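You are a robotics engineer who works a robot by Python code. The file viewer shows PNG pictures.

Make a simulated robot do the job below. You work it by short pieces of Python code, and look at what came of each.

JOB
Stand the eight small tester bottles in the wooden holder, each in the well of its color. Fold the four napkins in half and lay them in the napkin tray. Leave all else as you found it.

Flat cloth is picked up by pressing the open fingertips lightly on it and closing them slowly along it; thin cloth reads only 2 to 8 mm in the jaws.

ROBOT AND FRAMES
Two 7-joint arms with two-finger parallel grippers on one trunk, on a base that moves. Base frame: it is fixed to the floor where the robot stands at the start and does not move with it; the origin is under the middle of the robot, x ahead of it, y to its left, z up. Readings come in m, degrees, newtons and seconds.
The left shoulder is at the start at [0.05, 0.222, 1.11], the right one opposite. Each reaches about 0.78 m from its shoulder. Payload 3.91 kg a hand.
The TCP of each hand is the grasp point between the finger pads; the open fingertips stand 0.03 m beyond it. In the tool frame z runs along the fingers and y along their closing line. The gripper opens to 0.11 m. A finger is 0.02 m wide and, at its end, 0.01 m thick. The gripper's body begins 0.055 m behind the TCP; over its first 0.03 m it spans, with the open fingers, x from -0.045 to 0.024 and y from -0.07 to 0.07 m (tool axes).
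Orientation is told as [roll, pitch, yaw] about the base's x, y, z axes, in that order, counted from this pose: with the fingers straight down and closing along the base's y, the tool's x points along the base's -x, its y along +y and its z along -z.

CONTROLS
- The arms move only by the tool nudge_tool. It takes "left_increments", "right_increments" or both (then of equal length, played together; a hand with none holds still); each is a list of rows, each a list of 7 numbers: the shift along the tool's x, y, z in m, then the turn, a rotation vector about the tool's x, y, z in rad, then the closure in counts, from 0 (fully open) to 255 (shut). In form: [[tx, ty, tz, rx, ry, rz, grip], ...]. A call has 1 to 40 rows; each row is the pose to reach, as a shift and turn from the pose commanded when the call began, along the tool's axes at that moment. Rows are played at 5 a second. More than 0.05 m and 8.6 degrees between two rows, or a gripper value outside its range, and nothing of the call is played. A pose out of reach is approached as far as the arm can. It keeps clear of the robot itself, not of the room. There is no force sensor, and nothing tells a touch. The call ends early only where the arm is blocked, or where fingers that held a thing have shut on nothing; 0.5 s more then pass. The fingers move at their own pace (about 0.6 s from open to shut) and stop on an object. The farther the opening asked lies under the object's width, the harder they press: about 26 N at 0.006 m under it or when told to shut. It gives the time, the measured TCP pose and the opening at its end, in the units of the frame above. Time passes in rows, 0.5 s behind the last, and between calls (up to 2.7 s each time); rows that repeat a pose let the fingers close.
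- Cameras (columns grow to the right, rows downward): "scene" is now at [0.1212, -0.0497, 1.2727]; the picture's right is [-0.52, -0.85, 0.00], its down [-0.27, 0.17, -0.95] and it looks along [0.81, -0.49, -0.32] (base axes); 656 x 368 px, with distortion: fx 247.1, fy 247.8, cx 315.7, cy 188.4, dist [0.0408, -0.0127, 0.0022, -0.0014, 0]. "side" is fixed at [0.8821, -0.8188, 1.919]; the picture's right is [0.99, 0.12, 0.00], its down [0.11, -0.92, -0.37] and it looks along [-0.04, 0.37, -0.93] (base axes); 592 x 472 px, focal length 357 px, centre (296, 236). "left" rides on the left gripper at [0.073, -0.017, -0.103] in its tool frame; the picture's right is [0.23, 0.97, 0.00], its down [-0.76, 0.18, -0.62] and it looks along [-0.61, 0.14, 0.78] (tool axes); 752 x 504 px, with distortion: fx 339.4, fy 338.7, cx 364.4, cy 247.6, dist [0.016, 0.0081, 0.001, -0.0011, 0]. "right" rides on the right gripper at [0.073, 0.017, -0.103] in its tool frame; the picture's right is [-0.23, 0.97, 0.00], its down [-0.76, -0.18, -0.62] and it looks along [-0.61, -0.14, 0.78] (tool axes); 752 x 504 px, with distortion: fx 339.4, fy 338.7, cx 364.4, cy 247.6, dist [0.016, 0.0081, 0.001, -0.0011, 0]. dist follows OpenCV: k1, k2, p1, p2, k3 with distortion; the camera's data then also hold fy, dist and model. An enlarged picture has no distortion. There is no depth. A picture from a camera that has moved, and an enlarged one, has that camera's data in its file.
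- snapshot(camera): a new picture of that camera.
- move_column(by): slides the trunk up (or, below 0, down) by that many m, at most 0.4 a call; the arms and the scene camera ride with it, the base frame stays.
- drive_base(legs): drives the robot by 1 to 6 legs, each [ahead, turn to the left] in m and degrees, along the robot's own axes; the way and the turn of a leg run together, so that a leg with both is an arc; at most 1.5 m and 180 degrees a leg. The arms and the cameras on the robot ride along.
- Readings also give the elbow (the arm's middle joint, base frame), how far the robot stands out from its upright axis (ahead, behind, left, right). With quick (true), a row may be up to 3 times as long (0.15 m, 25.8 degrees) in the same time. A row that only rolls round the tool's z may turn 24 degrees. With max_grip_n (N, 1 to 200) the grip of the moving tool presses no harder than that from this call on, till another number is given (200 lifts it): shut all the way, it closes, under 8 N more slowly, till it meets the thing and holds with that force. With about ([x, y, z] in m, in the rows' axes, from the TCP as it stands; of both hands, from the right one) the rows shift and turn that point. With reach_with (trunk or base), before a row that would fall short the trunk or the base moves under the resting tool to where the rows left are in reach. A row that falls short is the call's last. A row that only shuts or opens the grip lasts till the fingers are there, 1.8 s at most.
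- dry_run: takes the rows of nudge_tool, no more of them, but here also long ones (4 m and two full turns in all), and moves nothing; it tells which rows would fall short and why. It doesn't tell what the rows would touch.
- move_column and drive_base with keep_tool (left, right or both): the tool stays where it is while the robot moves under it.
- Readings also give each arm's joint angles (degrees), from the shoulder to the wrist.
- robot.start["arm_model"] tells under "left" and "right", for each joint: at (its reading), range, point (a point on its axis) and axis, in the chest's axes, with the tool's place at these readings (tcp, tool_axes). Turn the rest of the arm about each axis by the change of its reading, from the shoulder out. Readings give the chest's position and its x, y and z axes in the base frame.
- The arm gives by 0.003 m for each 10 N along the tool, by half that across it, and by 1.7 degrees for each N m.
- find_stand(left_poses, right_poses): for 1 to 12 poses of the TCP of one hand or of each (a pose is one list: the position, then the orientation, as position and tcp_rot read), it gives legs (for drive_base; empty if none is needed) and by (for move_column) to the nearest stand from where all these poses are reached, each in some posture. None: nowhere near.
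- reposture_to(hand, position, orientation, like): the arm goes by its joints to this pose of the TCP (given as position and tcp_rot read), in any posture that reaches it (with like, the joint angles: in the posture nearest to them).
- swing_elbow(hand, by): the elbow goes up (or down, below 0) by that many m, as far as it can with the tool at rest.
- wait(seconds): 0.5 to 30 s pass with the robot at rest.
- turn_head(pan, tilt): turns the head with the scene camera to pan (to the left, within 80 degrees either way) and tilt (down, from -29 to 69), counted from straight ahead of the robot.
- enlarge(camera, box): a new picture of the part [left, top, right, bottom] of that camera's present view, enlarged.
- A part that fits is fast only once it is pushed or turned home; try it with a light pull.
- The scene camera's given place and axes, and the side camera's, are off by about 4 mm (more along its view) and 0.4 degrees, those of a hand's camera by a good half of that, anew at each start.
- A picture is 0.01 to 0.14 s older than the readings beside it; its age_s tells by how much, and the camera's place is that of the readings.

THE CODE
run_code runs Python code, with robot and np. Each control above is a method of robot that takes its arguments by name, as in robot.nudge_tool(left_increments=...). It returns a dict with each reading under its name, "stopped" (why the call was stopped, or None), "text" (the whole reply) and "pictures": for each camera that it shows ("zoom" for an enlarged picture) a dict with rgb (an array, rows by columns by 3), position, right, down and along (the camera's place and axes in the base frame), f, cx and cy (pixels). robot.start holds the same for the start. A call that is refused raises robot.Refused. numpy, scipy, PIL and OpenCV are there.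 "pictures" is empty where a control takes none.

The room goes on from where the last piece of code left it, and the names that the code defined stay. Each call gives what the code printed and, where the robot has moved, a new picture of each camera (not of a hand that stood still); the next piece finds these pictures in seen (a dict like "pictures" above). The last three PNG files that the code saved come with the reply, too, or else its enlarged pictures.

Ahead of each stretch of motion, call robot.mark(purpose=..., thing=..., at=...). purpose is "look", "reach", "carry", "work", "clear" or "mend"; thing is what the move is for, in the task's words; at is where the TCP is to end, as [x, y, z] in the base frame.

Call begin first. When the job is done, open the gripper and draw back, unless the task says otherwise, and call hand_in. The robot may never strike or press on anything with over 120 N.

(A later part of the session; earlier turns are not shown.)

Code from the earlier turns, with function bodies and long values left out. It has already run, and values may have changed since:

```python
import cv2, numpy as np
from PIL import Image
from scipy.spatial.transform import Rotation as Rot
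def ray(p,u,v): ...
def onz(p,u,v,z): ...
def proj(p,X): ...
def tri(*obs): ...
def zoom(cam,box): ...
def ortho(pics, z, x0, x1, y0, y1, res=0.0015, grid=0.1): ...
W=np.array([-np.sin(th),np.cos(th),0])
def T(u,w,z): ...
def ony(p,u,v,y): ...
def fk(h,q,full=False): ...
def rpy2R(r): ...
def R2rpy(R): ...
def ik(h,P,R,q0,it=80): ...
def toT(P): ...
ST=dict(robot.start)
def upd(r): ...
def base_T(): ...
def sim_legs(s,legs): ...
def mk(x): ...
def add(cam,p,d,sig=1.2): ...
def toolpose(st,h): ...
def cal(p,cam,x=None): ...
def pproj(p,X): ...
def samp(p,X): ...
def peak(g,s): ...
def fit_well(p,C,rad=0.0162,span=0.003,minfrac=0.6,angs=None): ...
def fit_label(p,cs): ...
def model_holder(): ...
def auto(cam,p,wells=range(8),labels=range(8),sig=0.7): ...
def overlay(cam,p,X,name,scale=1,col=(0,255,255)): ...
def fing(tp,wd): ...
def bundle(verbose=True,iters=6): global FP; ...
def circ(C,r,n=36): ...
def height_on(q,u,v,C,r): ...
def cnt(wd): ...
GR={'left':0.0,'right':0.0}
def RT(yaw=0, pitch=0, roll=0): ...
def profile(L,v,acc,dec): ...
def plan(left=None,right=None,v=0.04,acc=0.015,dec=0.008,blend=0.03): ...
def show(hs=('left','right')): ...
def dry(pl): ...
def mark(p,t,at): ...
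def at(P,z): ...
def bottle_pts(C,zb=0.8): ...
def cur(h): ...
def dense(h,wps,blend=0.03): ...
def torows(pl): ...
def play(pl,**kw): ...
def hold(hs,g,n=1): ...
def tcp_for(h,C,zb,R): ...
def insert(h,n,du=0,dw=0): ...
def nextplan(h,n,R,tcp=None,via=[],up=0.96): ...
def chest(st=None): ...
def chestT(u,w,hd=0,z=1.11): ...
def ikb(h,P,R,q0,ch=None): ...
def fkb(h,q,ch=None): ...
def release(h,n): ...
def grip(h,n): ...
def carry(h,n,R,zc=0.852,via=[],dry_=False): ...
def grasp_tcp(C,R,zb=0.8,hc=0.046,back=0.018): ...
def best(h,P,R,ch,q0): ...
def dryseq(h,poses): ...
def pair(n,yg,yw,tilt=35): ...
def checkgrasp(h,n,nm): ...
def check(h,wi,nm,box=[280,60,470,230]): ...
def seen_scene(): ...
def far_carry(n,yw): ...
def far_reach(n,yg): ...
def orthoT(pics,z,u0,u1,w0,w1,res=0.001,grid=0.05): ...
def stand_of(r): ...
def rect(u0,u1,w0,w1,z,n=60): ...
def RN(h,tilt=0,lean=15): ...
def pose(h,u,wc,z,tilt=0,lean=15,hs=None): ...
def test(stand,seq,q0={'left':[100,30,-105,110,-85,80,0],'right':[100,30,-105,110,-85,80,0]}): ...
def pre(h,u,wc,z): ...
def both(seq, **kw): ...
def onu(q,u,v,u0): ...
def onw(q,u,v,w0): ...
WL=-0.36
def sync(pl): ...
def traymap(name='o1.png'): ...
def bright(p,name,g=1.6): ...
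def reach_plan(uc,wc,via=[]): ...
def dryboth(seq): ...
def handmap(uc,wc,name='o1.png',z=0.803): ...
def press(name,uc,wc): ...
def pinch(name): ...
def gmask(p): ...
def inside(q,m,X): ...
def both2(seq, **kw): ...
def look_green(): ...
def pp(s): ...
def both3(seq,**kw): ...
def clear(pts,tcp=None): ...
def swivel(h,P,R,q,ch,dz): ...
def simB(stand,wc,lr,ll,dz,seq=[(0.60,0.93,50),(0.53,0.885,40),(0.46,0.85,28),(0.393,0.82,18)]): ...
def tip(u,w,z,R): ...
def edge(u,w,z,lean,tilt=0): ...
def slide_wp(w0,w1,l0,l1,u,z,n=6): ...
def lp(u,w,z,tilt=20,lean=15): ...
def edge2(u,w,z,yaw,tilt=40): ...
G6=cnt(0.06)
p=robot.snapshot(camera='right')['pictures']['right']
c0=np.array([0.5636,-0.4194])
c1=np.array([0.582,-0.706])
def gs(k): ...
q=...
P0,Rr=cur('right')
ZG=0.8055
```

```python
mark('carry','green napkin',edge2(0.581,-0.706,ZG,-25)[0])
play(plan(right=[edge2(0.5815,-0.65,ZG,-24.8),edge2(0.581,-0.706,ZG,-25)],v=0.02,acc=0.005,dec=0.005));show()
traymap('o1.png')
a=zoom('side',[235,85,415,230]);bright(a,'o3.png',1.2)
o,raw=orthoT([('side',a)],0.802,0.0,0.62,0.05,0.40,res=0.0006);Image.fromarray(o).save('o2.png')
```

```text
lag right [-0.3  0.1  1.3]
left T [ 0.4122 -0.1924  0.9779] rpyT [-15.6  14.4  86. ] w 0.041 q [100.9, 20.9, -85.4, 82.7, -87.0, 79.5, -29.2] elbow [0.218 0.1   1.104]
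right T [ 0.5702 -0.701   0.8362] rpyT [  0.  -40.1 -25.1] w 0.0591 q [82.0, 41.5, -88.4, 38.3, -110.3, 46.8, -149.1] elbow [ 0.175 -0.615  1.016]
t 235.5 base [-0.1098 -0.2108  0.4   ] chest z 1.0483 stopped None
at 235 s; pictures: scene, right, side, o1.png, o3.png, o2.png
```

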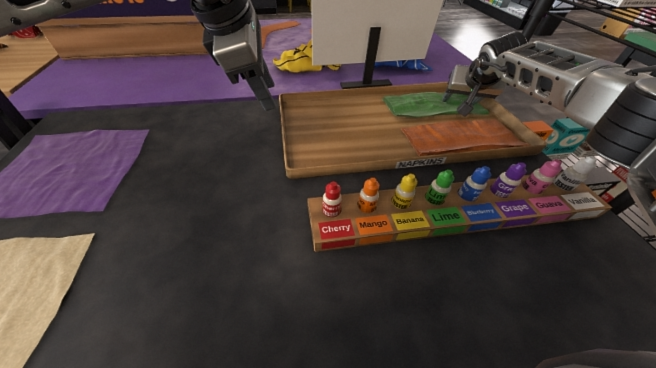

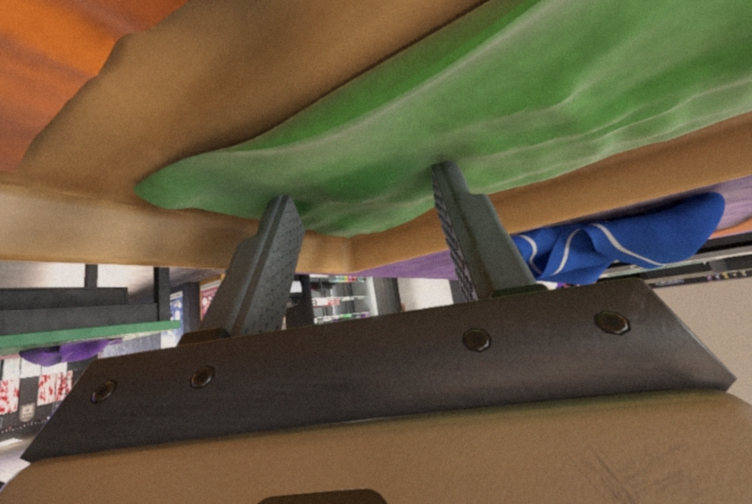

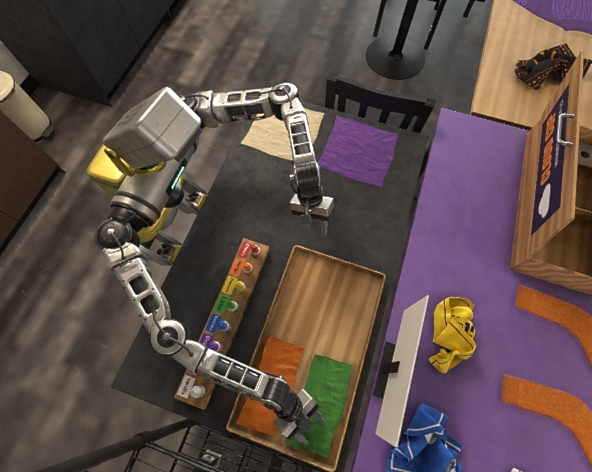

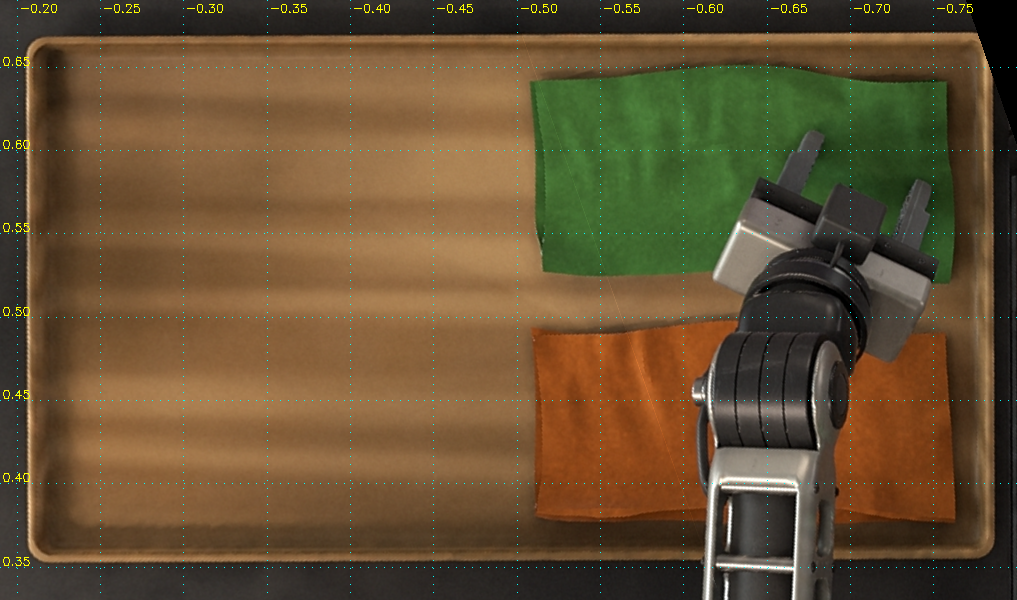

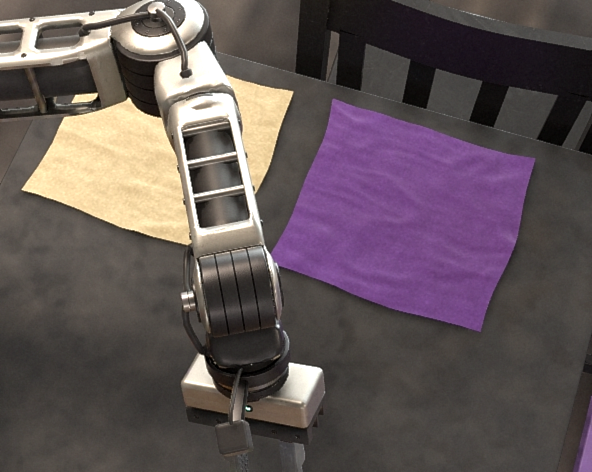

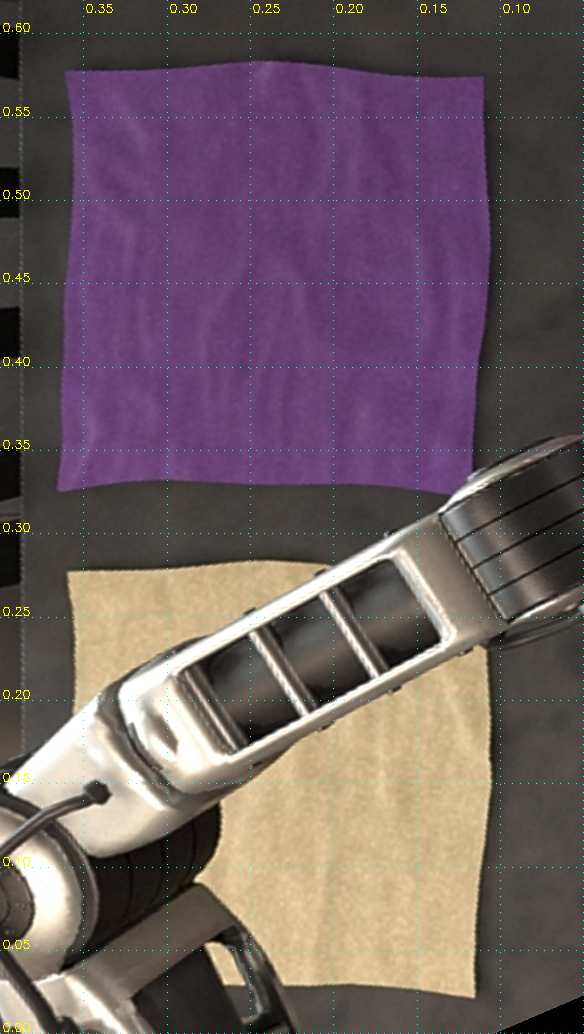

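```python
def ledge(u,w,z,lean=10,yaw=0):
    R=Rot.from_euler('z',yaw,degrees=True).as_matrix()@RN('left',0,lean);return T(u,w,z)+0.01*R[:,0]-0.03*R[:,2],R
def chain(h,poses,q=None):
    q=np.array(ST[h+'_joint angles'],float) if q is None else q
    for P,R in poses:
        q,e=ikb(h,P,R,q);pts_=fkb(h,q)[2]
        print(h,toT(P+0.03*R[:,2]).round(3),q.round(0),round(e,4),'elbow',toT(pts_[3]).round(3),'wrist',toT(pts_[5]).round(3),'clear',round(clear(pts_),3) if h=='right' else '')
    return q
def dryp(**kw):
    a={}
    for h,poses in kw.items():
        P0,Rr=cur(h);a[h+'_increments']=[[float(x) for x in np.r_[Rr.T@(P-P0),Rot.from_matrix(Rr.T@R).as_rotvec()]]+[int(GR[h])] for P,R in poses]
    print(robot.dry_run(**a)['text'])
WC=-0.045
Lp=[ledge(0.44,0,0.92),ledge(0.45,0.145,0.85),ledge(0.45,0.145,0.80),ledge(0.445,0.0,0.80),ledge(0.44,-0.138,0.80),pose('left',0.44,WC,0.85),pose('left',0.44,WC,0.802),pose('left',0.44,WC,0.955)]
Rp=[edge2(0.57,-0.70,0.86,-25),tip(0.5,-0.55,0.93,RT(-60,15)),pose('right',0.44,-0.27,0.93),pose('right',0.44,-0.27,0.93),pose('right',0.44,-0.27,0.93),pose('right',0.44,WC,0.85),pose('right',0.44,WC,0.802),pose('right',0.44,WC,0.955)]
lay=[(0.5,-0.2,0.965,25),(0.585,WL,0.955,43),(0.585,WL,0.928,45),(0.55,WL,0.904,39),(0.5,WL,0.868,31),(0.45,WL,0.832,25),(0.423,WL,0.818,24)]
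Lp+=[pose('left',*s) for s in lay];Rp+=[pose('right',*s) for s in lay]
chain('left',Lp);chain('right',Rp);dryp(left=Lp,right=Rp)
```

```text
left [ 0.44  -0.01   0.922] [ 98.  35. -87.  67. -78.  95. -56.] 0.0 elbow [0.191 0.165 1.087] wrist [0.44  0.028 1.138] clear 
left [0.45  0.135 0.852] [ 92.  44. -89.  55. -81.  91. -79.] 0.0001 elbow [0.163 0.206 1.055] wrist [0.45  0.173 1.068] clear 
left [0.45  0.135 0.802] [ 86.  44. -89.  55. -81.  85. -80.] 0.0001 elbow [0.163 0.206 1.034] wrist [0.45  0.173 1.018] clear 
left [ 0.445 -0.01   0.802] [ 87.  35. -90.  68. -83.  82. -58.] 0.0002 elbow [0.192 0.167 1.034] wrist [0.445 0.028 1.018] clear 
left [ 0.44  -0.148  0.802] [ 87.  18. -91.  64. -85.  80. -45.] 0.0 elbow [0.227 0.084 1.034] wrist [ 0.44  -0.11   1.018] clear 
left [0.44  0.045 0.85 ] [ 90.  43. -87.  67. -78.  87. -66.] 0.0 elbow [0.169 0.2   1.048] wrist [0.44  0.102 1.063] clear 
left [0.44  0.045 0.802] [ 85.  43. -88.  67. -79.  82. -68.] 0.0 elbow [0.168 0.199 1.029] wrist [0.44  0.102 1.015] clear 
left [0.44  0.045 0.955] [100.  40. -84.  61. -75.  99. -65.] 0.0001 elbow [0.174 0.187 1.094] wrist [0.44  0.102 1.167] clear 
left [ 0.5   -0.11   0.965] [100.  29. -86.  75. -91.  73. -46.] 0.0 elbow [0.203 0.139 1.098] wrist [ 0.41  -0.053  1.158] clear 
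left [ 0.585 -0.27   0.955] [  97.   -1.  -90.   47. -107.   55.  -42.] 0.0001 elbow [ 0.233 -0.013  1.085] wrist [ 0.44  -0.213  1.11 ] clear 
left [ 0.585 -0.27   0.928] [  95.    1.  -93.   51. -112.   51.  -36.] 0.0 elbow [ 0.235 -0.005  1.072] wrist [ 0.435 -0.213  1.078] clear 
left [ 0.55  -0.27   0.904] [  94.    4.  -93.   59. -110.   56.  -32.] 0.0 elbow [0.236 0.012 1.069] wrist [ 0.416 -0.213  1.069] clear 
left [ 0.5   -0.27   0.868] [  92.    7.  -93.   69. -108.   60.  -27.] 0.0001 elbow [0.235 0.03  1.059] wrist [ 0.39  -0.213  1.05 ] clear 
left [ 0.45  -0.27   0.832] [  90.   10.  -95.   79. -108.   63.  -20.] 0.0 elbow [0.234 0.046 1.047] wrist [ 0.36  -0.213  1.025] clear 
left [ 0.423 -0.27   0.818] [  89.   12.  -96.   85. -110.   63.  -15.] 0.0 elbow [0.233 0.055 1.043] wrist [ 0.337 -0.213  1.012] clear 
right [ 0.577 -0.703  0.866] [  88.   46.  -89.   48. -112.   54. -146.] 0.0 elbow [ 0.16  -0.634  1.041] wrist [ 0.449 -0.643  1.035] clear 0.132
right [ 0.5  -0.55  0.93] [  99.   33.  -87.   52. -104.   98. -103.] 0.0001 elbow [ 0.198 -0.577  1.088] wrist [ 0.471 -0.501  1.143] clear 0.189
right [ 0.44 -0.36  0.93] [ 91.  30. -72.  68. -84.  98. -51.] 0.0 elbow [ 0.207 -0.566  1.06 ] wrist [ 0.44  -0.417  1.143] clear 0.2
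right [ 0.44 -0.36  0.93] [ 91.  30. -72.  68. -84.  98. -51.] 0.0 elbow [ 0.207 -0.566  1.06 ] wrist [ 0.44  -0.417  1.143] clear 0.2
right [ 0.44 -0.36  0.93] [ 91.  30. -72.  68. -84.  98. -51.] 0.0 elbow [ 0.207 -0.566  1.06 ] wrist [ 0.44  -0.417  1.143] clear 0.2
right [ 0.44  -0.135  0.85 ] [ 87.  -4. -78.  46. -91.  85. -41.] 0.0002 elbow [ 0.235 -0.394  1.036] wrist [ 0.44  -0.192  1.062] clear 0.37
right [ 0.44  -0.135  0.802] [ 82.  -4. -80.  45. -93.  80. -43.] 0.0001 elbow [ 0.233 -0.393  1.011] wrist [ 0.44  -0.192  1.015] clear 0.371
right [ 0.44  -0.135  0.955] [ 98.  -7. -74.  37. -87.  94. -43.] 0.0002 elbow [ 0.229 -0.375  1.094] wrist [ 0.44  -0.192  1.167] clear 0.385
right [ 0.5   -0.29   0.965] [ 94.  26. -75.  74. -99.  79. -44.] 0.0 elbow [ 0.216 -0.544  1.075] wrist [ 0.41  -0.347  1.158] clear 0.222
right [ 0.585 -0.45   0.955] [  87.   41.  -72.   67. -102.   59.  -69.] 0.0 elbow [ 0.179 -0.611  1.044] wrist [ 0.44  -0.507  1.11 ] clear 0.158
right [ 0.585 -0.45   0.928] [  84.   42.  -73.   71. -104.   54.  -68.] 0.0 elbow [ 0.173 -0.619  1.029] wrist [ 0.435 -0.507  1.078] clear 0.152
right [ 0.55  -0.45   0.904] [  83.   46.  -74.   77. -103.   58.  -64.] 0.0 elbow [ 0.16  -0.633  1.026] wrist [ 0.416 -0.507  1.069] clear 0.141
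right [ 0.5   -0.45   0.868] [  80.   51.  -75.   86. -101.   63.  -59.] 0.0 elbow [ 0.142 -0.651  1.019] wrist [ 0.39  -0.507  1.05 ] clear 0.13
right [ 0.45  -0.45   0.832] [  77.   56.  -77.   94. -100.   64.  -55.] 0.0 elbow [ 0.121 -0.668  1.012] wrist [ 0.36  -0.507  1.025] clear 0.124
right [ 0.423 -0.45   0.818] [  75.   59.  -77.  101. -101.   63.  -52.] 0.0 elbow [ 0.105 -0.679  1.009] wrist [ 0.337 -0.507  1.012] clear 0.124
every row is in reach
at 235 s; pictures: scene, side
```

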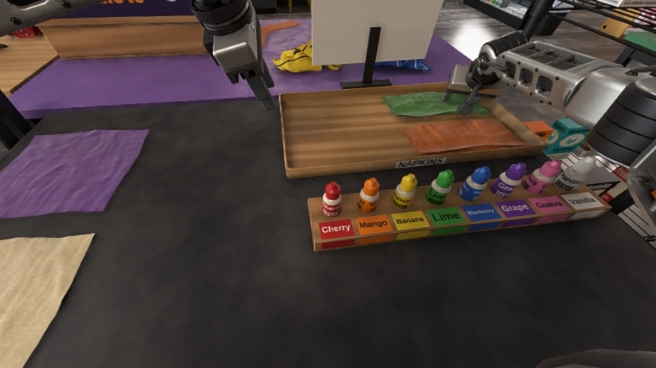

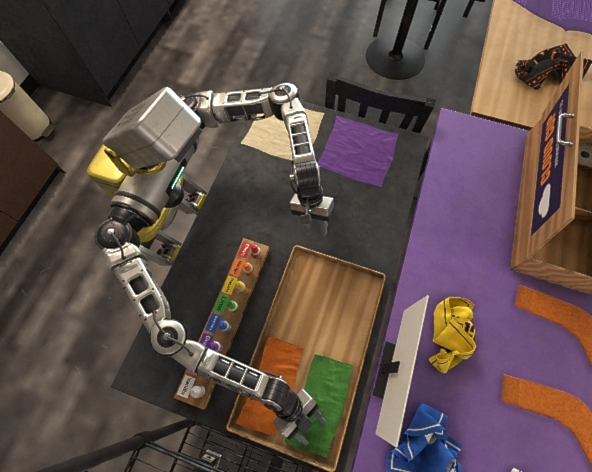

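```python
G10=cnt(0.10);GP=cnt(0.055)
mark('reach','purple napkin',ledge(0.45,0.145,0.7998)[0])
pl=plan(left=[ledge(0.45,0.145,0.87)+(G10,),ledge(0.45,0.145,0.7998)+(G10,)],
        right=[edge2(0.575,-0.704,0.85,-25)+(G6,),pose('right',0.45,-0.29,0.92,0,15)+(GP,)],v=0.04,acc=0.012,dec=0.004,blend=0.05)
dry(pl);play(pl);show()
bright(zoom('left',[160,20,560,288]),'o1.png',1.3);traymap('o2.png')
```

```text
dry {'left': 19, 'right': 19} every row is in reach
  lag left [-0.4 -0.2  0.9]
  lag right [ 0.1  0.9 -0.1]
left T [0.4496 0.1401 0.832 ] rpyT [ 0.   9.8 89.9] w 0.0981 q [85.9, 44.5, -88.3, 55.3, -82.0, 85.7, -80.1] elbow [0.163 0.205 1.033]
right T [ 0.4501 -0.3869  0.9489] rpyT [  0.   15.1 -90. ] w 0.0561 q [92.4, 31.4, -76.6, 64.4, -81.9, 95.6, -55.0] elbow [ 0.205 -0.571  1.064]
t 239.8 base [-0.1098 -0.2108  0.4   ] chest z 1.0479 stopped None
at 240 s; pictures: scene, right, left, side, o1.png, o2.png
```

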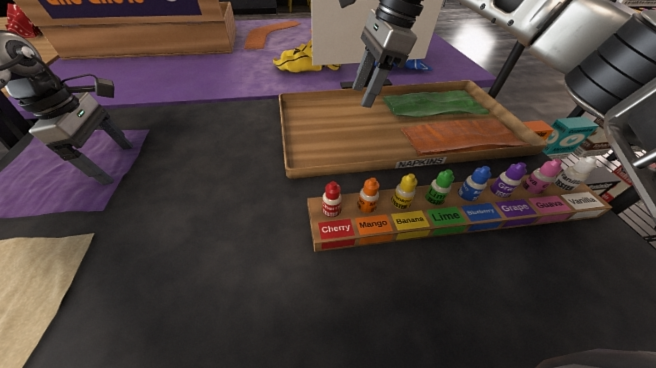

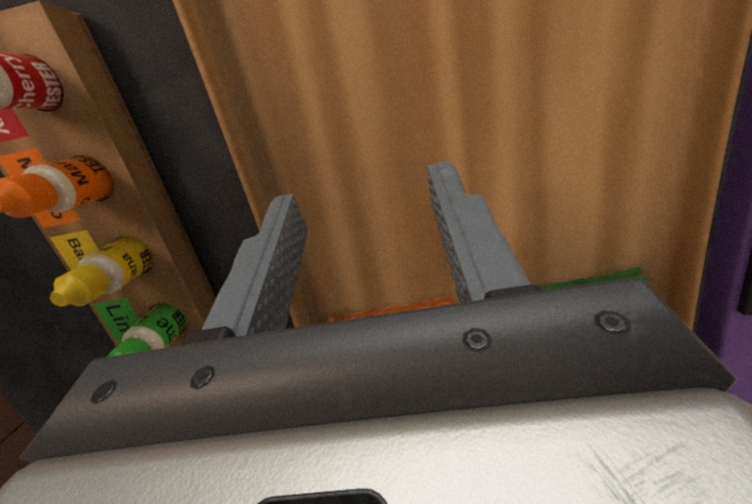

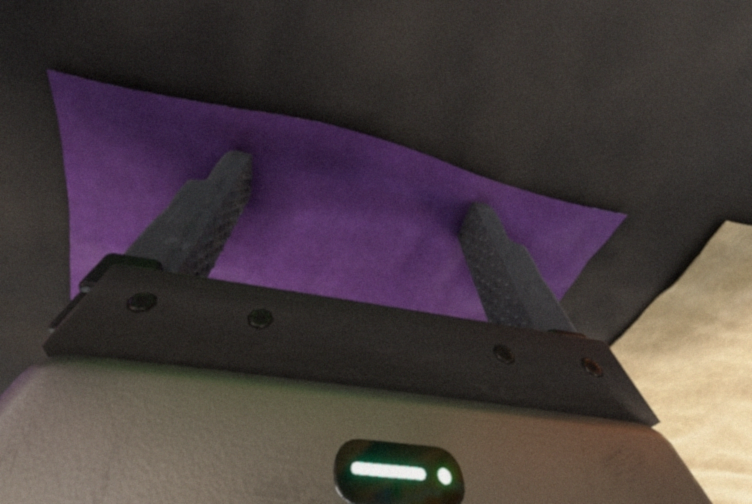

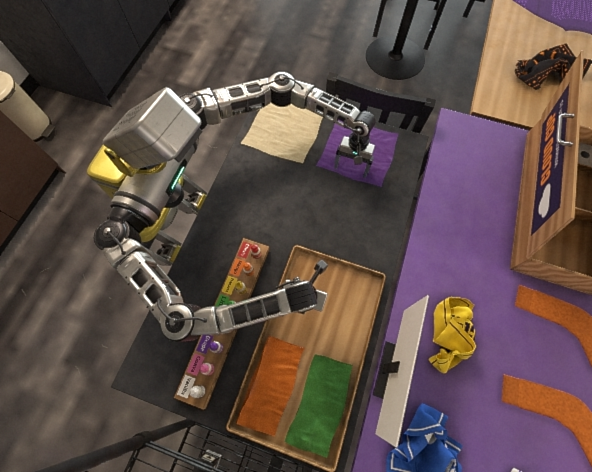

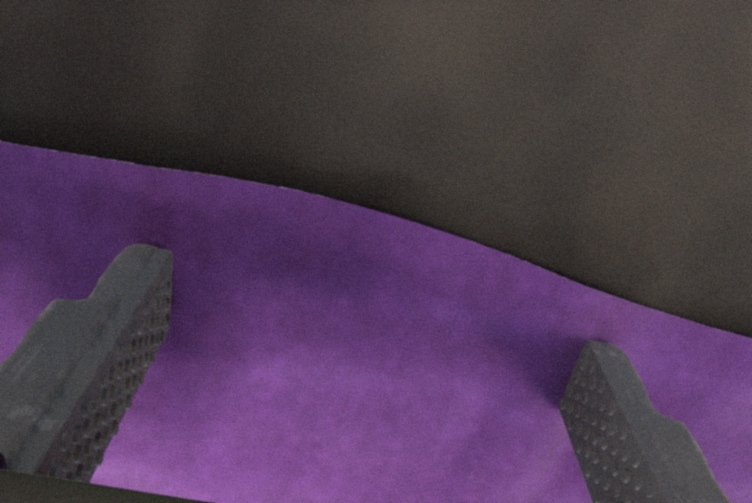

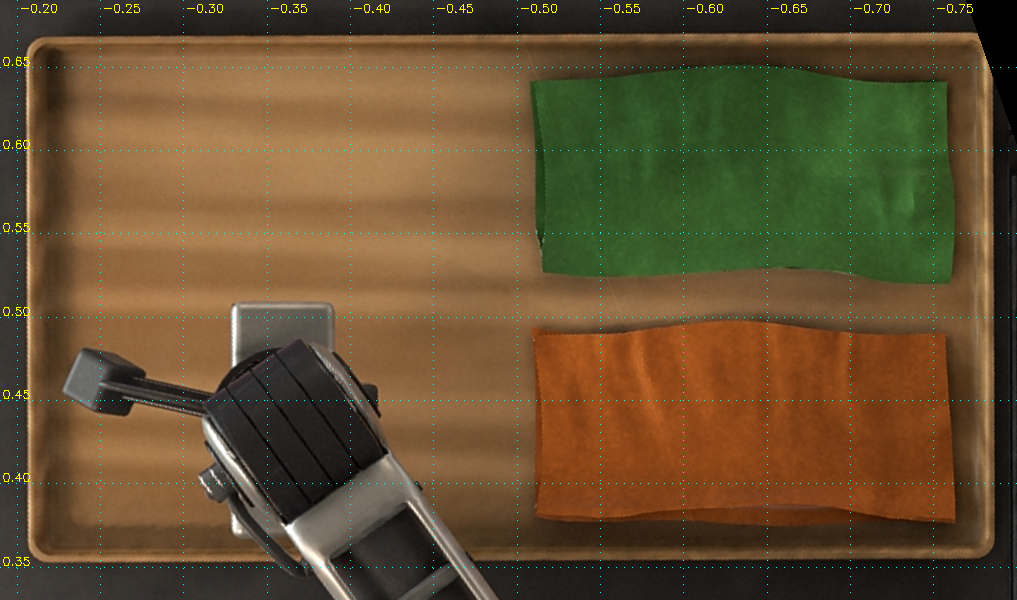

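```python
mark('carry','purple napkin',ledge(0.44,-0.138,0.7995)[0])
play(plan(left=[ledge(0.4495,0.13,0.7994),ledge(0.445,0.0,0.7994,10,0.4),ledge(0.44,-0.138,0.7994,10,0.7)],v=0.024,acc=0.004,dec=0.005));show(('left',))
def tablemap(u0=0.28,u1=0.60,w0=-0.21,w1=0.13,name='o1.png'):
    a=zoom('side',[265,140,405,275]);s=zoom('scene',[90,100,300,240])
    o,_=orthoT([('side',a)],0.802,u0,u1,w0,w1,res=0.0005,grid=0.025);o2,_=orthoT([('scene',s)],0.802,u0,u1,w0,w1,res=0.0005,grid=0.025)
    Image.fromarray(np.clip(np.concatenate([o,o2],1)*1.3,0,255).astype(np.uint8)).save(name)
tablemap()
```

```text
lag left [-0.2 -0.8  1.2]
left T [ 0.4399 -0.1434  0.8319] rpyT [ 0.1  9.7 90.6] w 0.0978 q [86.9, 17.6, -90.5, 64.2, -85.3, 80.5, -43.7] elbow [0.227 0.084 1.033]
t 243.7 base [-0.1098 -0.2108  0.4   ] chest z 1.0487 stopped None
at 244 s; pictures: scene, left, side, o1.png
```

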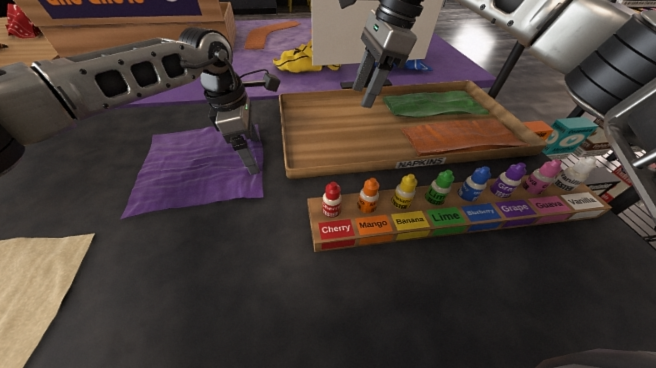

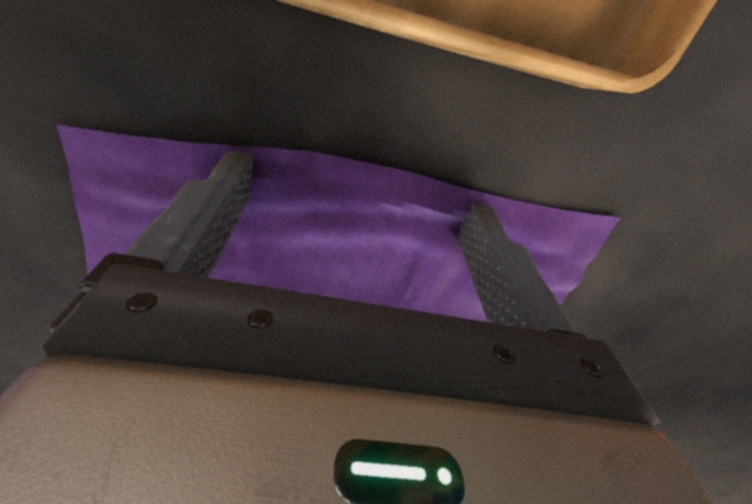

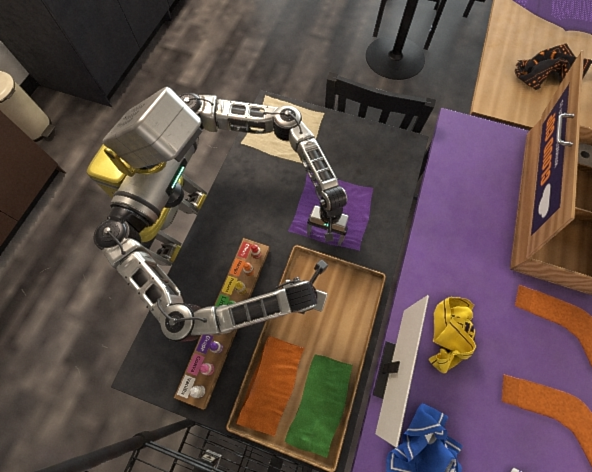

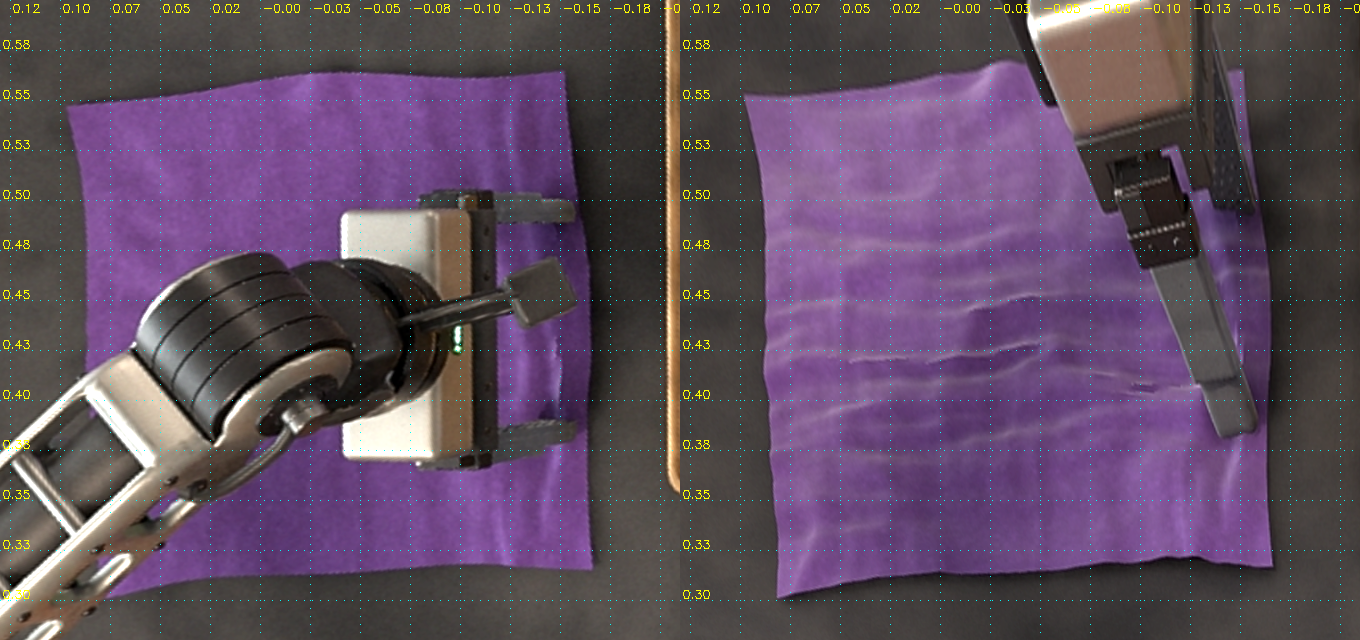

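```python
def pair(uc,wc,z,tilt=0,yaw=0,lean=15,hs=0.09):
    Rz=Rot.from_euler('z',yaw,degrees=True).as_matrix();c=T(uc,wc,z);out={}
    for h,s in(('left',1),('right',-1)):
        R=Rz@RN(h,tilt,lean);out[h]=(c+Rz@W*hs*s-0.03*R[:,2],R)
    return out
def pairs(seq,g=None,**kw):
    ps=[pair(*s) for s in seq]
    return plan(**{h:[p[h]+((g,) if g is not None else ()) for p in ps] for h in('left','right')},**kw)
NP=(0.4325,-0.035,3.6)
p1,p2=pair(NP[0],NP[1],0.858,0,NP[2]),pair(NP[0],NP[1],0.813,0,NP[2])
mark('reach','purple napkin',pair(NP[0],NP[1],0.802,0,NP[2])['right'][0])
pl=plan(left=[ledge(0.44,-0.13,0.85,11,1)+(G10,),p1['left']+(GP,),p2['left']+(GP,)],
        right=[(p1['right'][0]+[0,0,0.045],p1['right'][1],GP),p2['right']+(GP,)],v=0.034,acc=0.01,dec=0.006,blend=0.04)
print([round(float(toT(l[0])[1]-toT(r[0])[1]),3) for l,r in zip(pl['left'],pl['right'])])
print([toT(r[0]+0.03*r[1][:,2])[1:].round(3).tolist() for r in pl['right']])
dry(pl)
```

```text
[0.24, 0.227, 0.207, 0.19, 0.185, 0.182, 0.178, 0.175, 0.175, 0.184, 0.192, 0.195, 0.195, 0.195, 0.195]
[[-0.374, 0.92], [-0.359, 0.919], [-0.335, 0.917], [-0.303, 0.915], [-0.271, 0.913], [-0.238, 0.911], [-0.205, 0.908], [-0.173, 0.906], [-0.144, 0.9], [-0.128, 0.883], [-0.125, 0.861], [-0.125, 0.841], [-0.125, 0.826], [-0.125, 0.817], [-0.125, 0.813]]
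dry {'left': 15, 'right': 15} every row is in reach
at 244 s; pictures: scene, side
```

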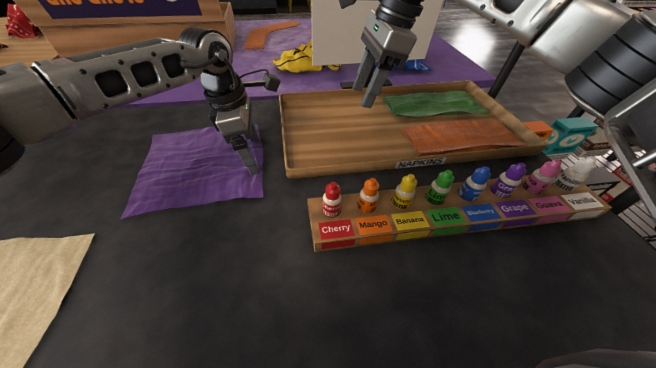

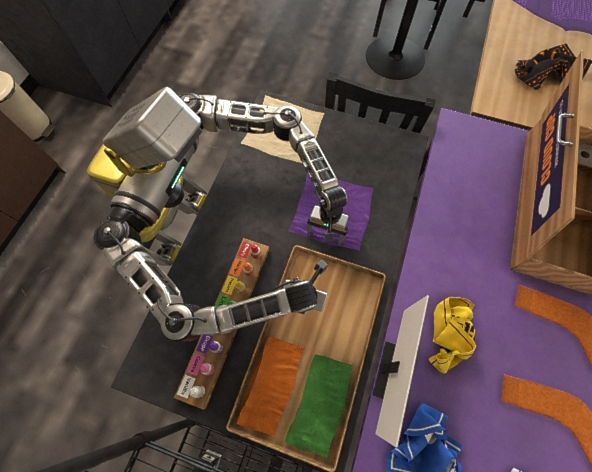

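```python
play(pl);show()
handmap(NP[0],NP[1],'o1.png');tablemap(name='o2.png')
```

```text
lag left [ 0.1 -0.2 -0.1]
  lag right [0.3 0.4 0. ]
left T [0.4265 0.0623 0.8419] rpyT [ 0.  14.8 93.6] w 0.0552 q [85.4, 47.0, -86.8, 72.5, -79.8, 81.8, -62.2] elbow [0.155 0.216 1.032]
right T [ 0.4389 -0.1321  0.842 ] rpyT [ -0.1  15.  -86.3] w 0.0561 q [84.7, -6.5, -83.0, 41.0, -88.2, 80.8, -47.2] elbow [ 0.233 -0.38   1.024]
t 247.2 base [-0.1098 -0.2108  0.4   ] chest z 1.0484 stopped None
at 247 s; pictures: scene, right, left, side, o1.png, o2.png
```

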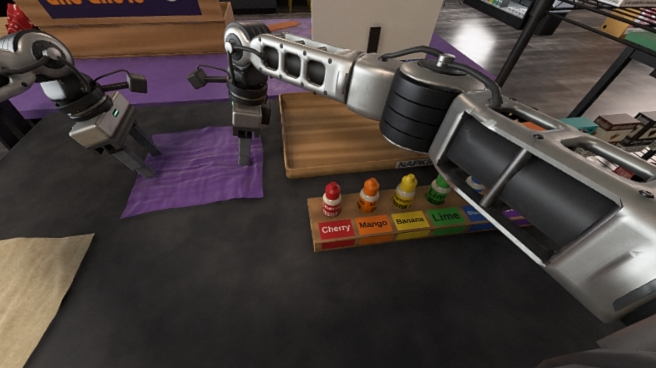

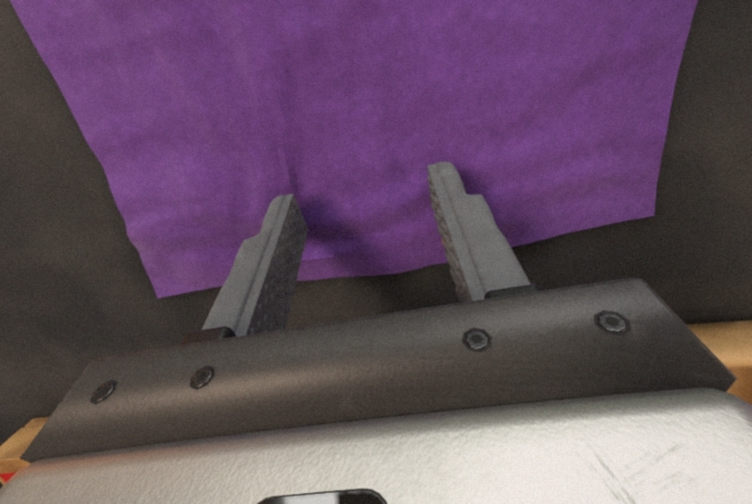

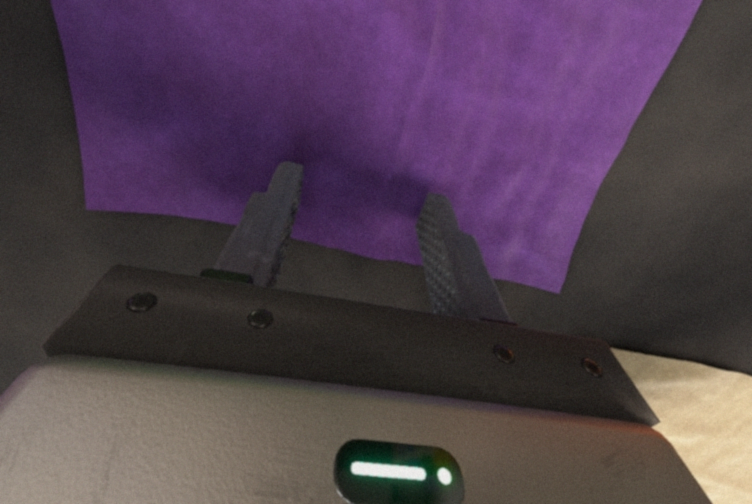

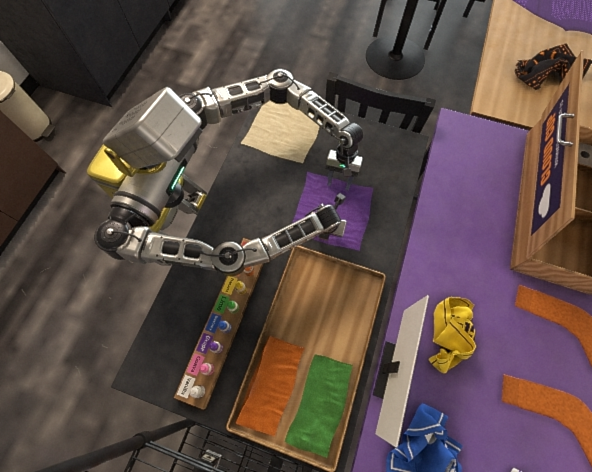

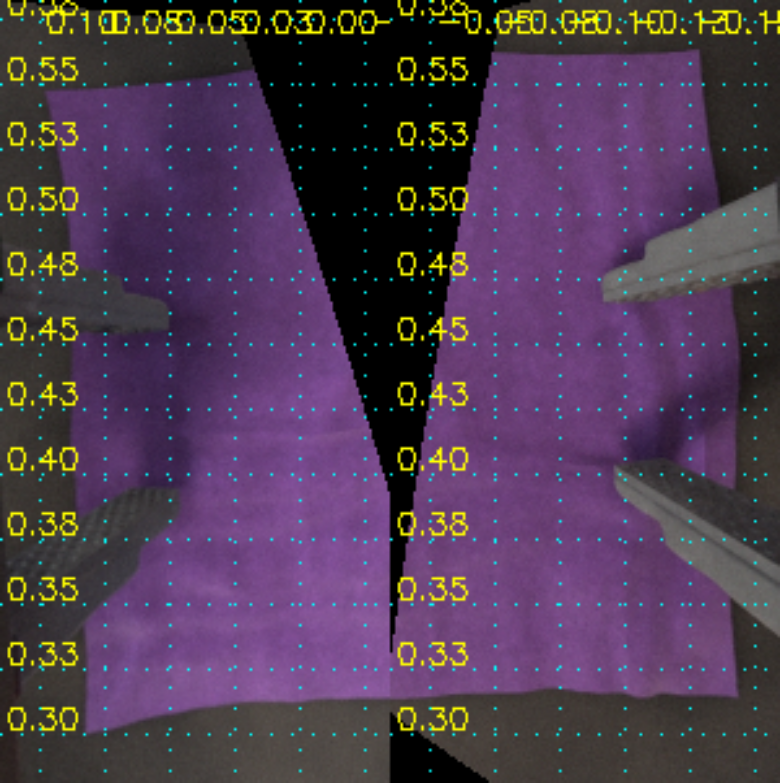

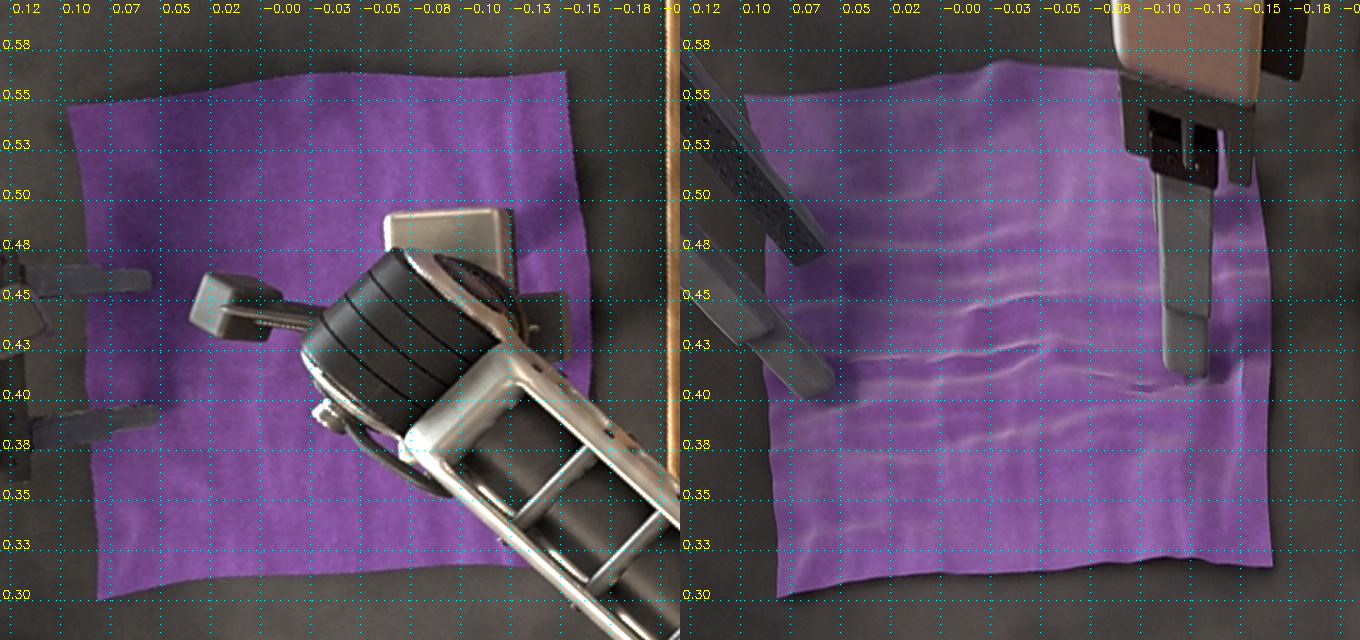

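```python
mark('reach','purple napkin',pair(NP[0],NP[1],0.8014,0,NP[2])['right'][0])
play(pairs([(NP[0],NP[1],0.8014,0,NP[2])],v=0.005,acc=0.004,dec=0.0012));show()
```

```text
lag left [ 0.1 -0.1  1.9]
  lag right [-0.   0.5  2.5]
left T [0.4265 0.0624 0.8323] rpyT [-0.1 14.9 93.6] w 0.0552 q [84.3, 46.9, -86.9, 72.3, -80.2, 80.7, -62.6] elbow [0.155 0.215 1.028]
right T [ 0.4386 -0.1321  0.8329] rpyT [  0.1  15.  -86.2] w 0.0536 q [83.8, -6.5, -83.4, 40.8, -88.6, 79.8, -47.5] elbow [ 0.232 -0.379  1.019]
t 248.4 base [-0.1098 -0.2108  0.4   ] chest z 1.0485 stopped None
at 248 s; pictures: scene, right, left, side
```

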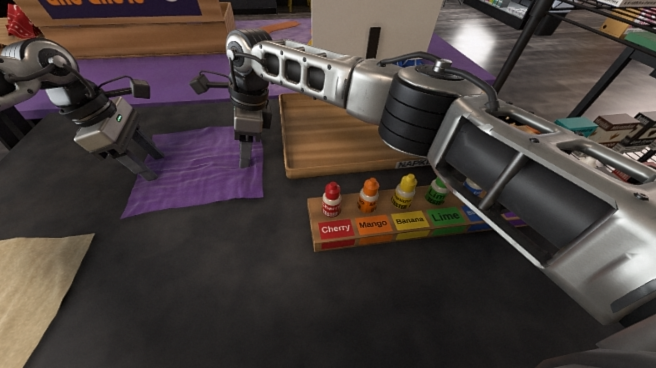

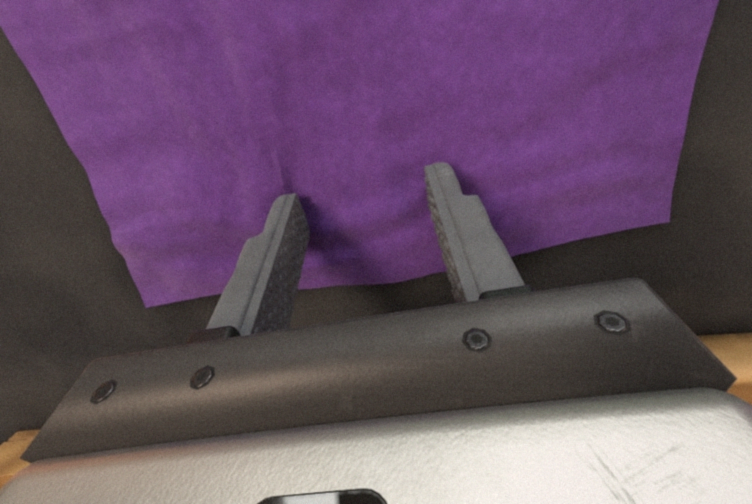

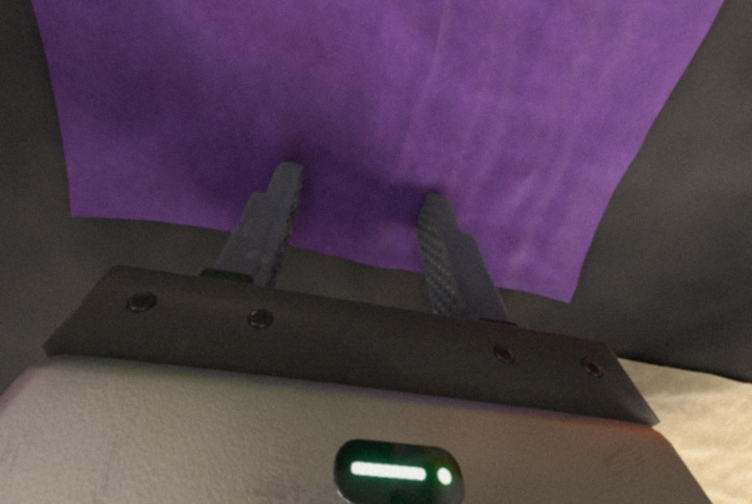

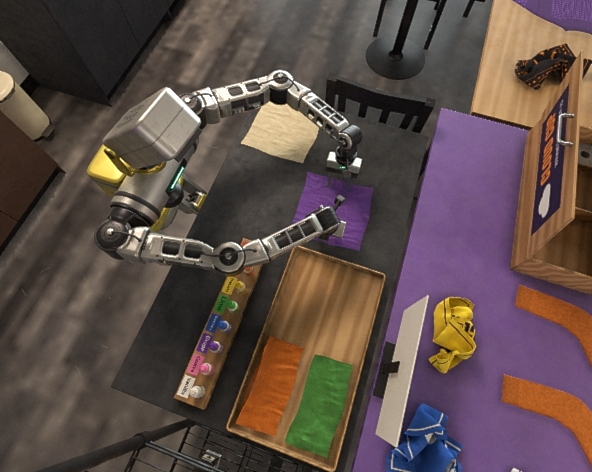

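```python
def pinch(name):
    mark('work',name+' napkin: pinch its midline',cur('right')[0])
    gs_=[cnt(w_) for w_ in (0.048,0.041,0.034,0.027,0.020,0.0135)]+[255]
    play({h:[(cur(h)[0],cur(h)[1],g) for g in gs_] for h in('left','right')},max_grip_n=25);show()
pinch('purple');handmap(NP[0],NP[1],'o1.png');tablemap(name='o2.png')
```

```text
lag left [ 0.6 -0.4  1.9]
  lag right [-0.3  0.6  2.5]
left T [0.4269 0.0622 0.8323] rpyT [-0.4 15.1 93.2] w 0.0027 q [84.2, 47.0, -86.7, 72.4, -80.2, 80.4, -63.0] elbow [0.154 0.216 1.027]
right T [ 0.4384 -0.132   0.8329] rpyT [  0.1  15.  -86.5] w 0.0022 q [83.8, -6.4, -83.5, 41.1, -88.6, 79.7, -47.0] elbow [ 0.232 -0.38   1.019]
t 256.8 base [-0.1098 -0.2108  0.4   ] chest z 1.0484 stopped None
at 257 s; pictures: scene, right, left, side, o1.png, o2.png
```

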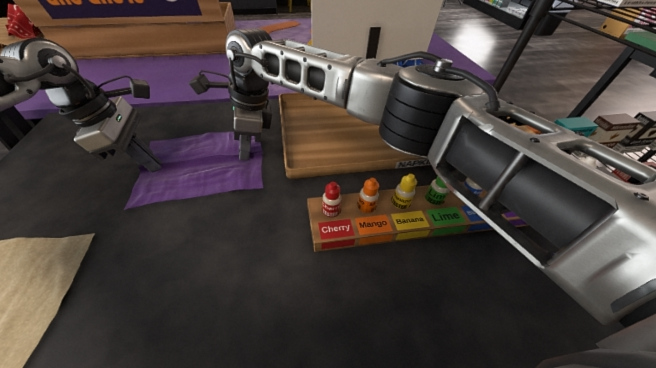

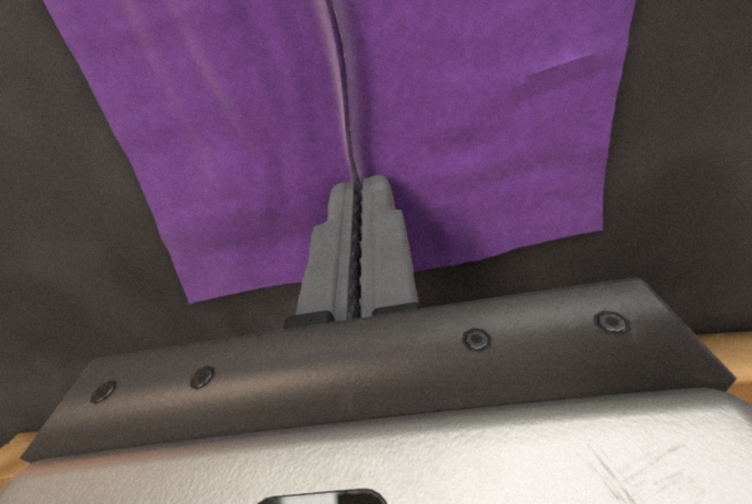

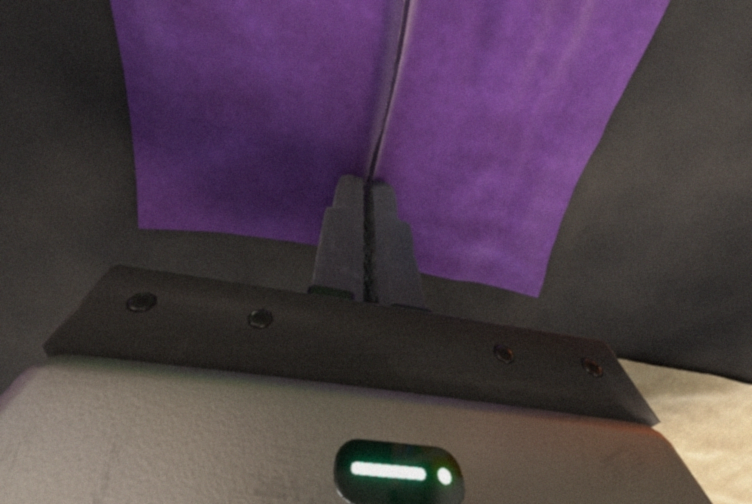

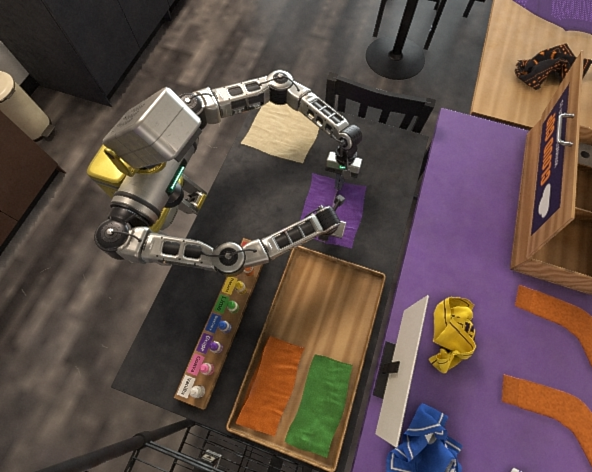

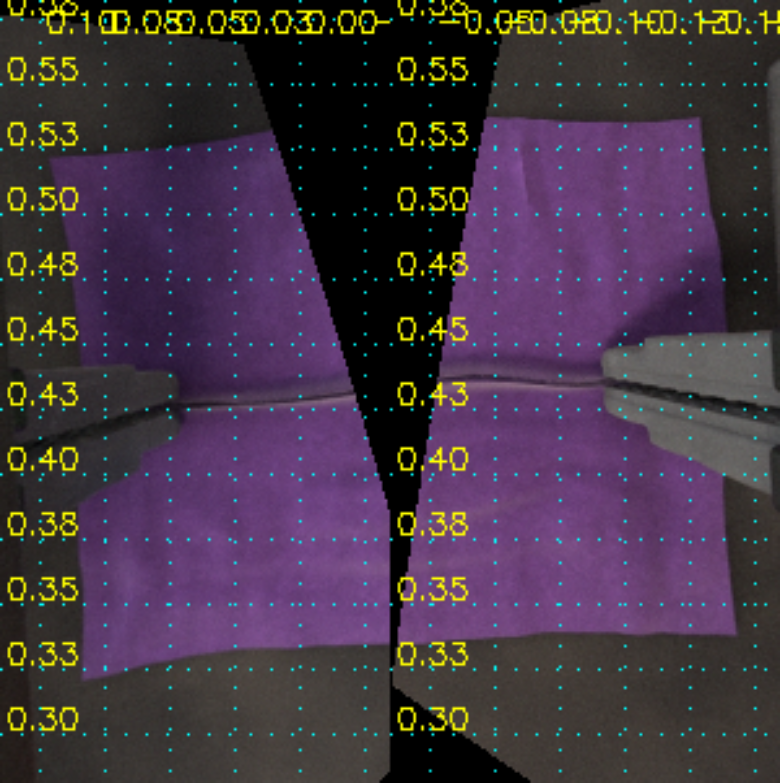

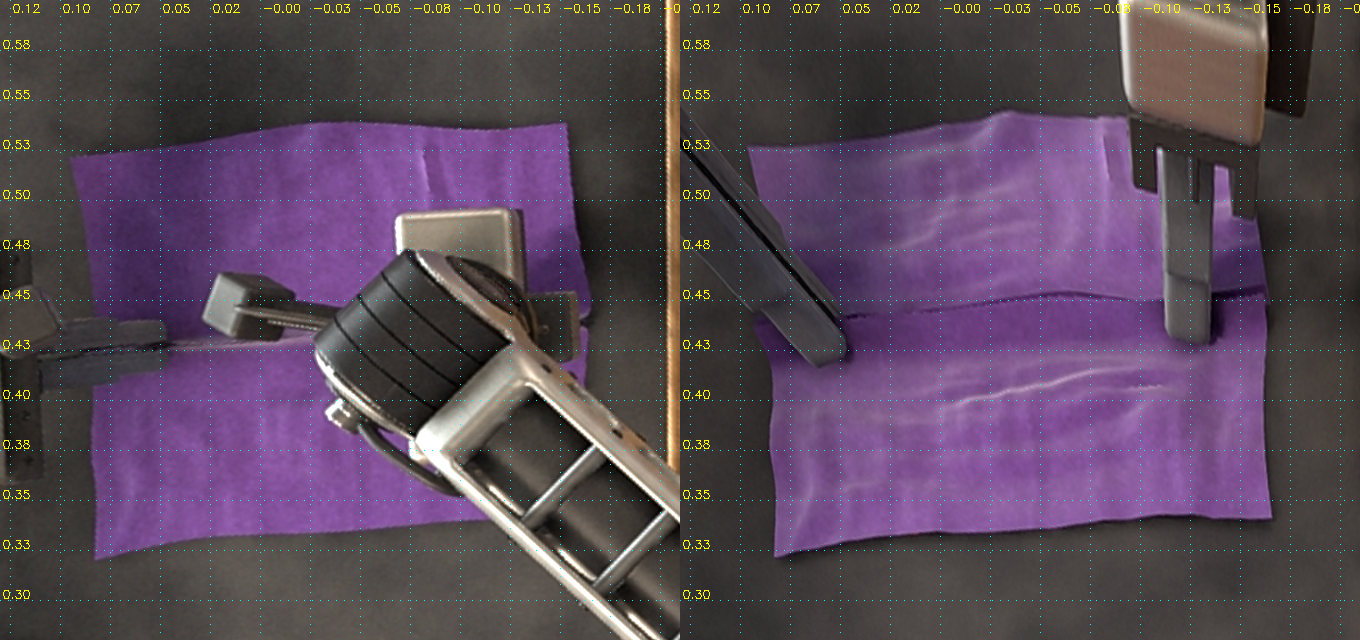

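```python
WL=-0.364
mark('work','purple napkin: lift it by the midline so it folds in half',pair(0.44,-0.045,0.95)['right'][0])
pl=pairs([(NP[0],NP[1],0.86,0,NP[2]),(0.436,-0.04,0.945,2,3)],v=0.02,acc=0.004,dec=0.01,blend=0.02)
dry(pl);play(pl);show()
bright(zoom('scene',[60,20,330,200]),'o1.png',1.7)
```

```text
dry {'left': 11, 'right': 11} every row is in reach
  lag left [ 0.3 -0.4  0.3]
  lag right [-0.1  1.   0.1]
left T [0.4302 0.0572 0.9743] rpyT [-1.8 14.8 92.7] w 0.0027 q [99.4, 44.4, -83.9, 69.1, -75.9, 95.5, -59.9] elbow [0.161 0.206 1.086]
right T [ 0.44   -0.1367  0.9741] rpyT [  1.8  15.  -86.5] w 0.0022 q [98.2, -7.1, -78.1, 38.7, -83.8, 91.4, -45.4] elbow [ 0.23  -0.376  1.093]
t 259.5 base [-0.1098 -0.2108  0.4   ] chest z 1.0473 stopped None
at 260 s; pictures: scene, right, left, side, o1.png
```

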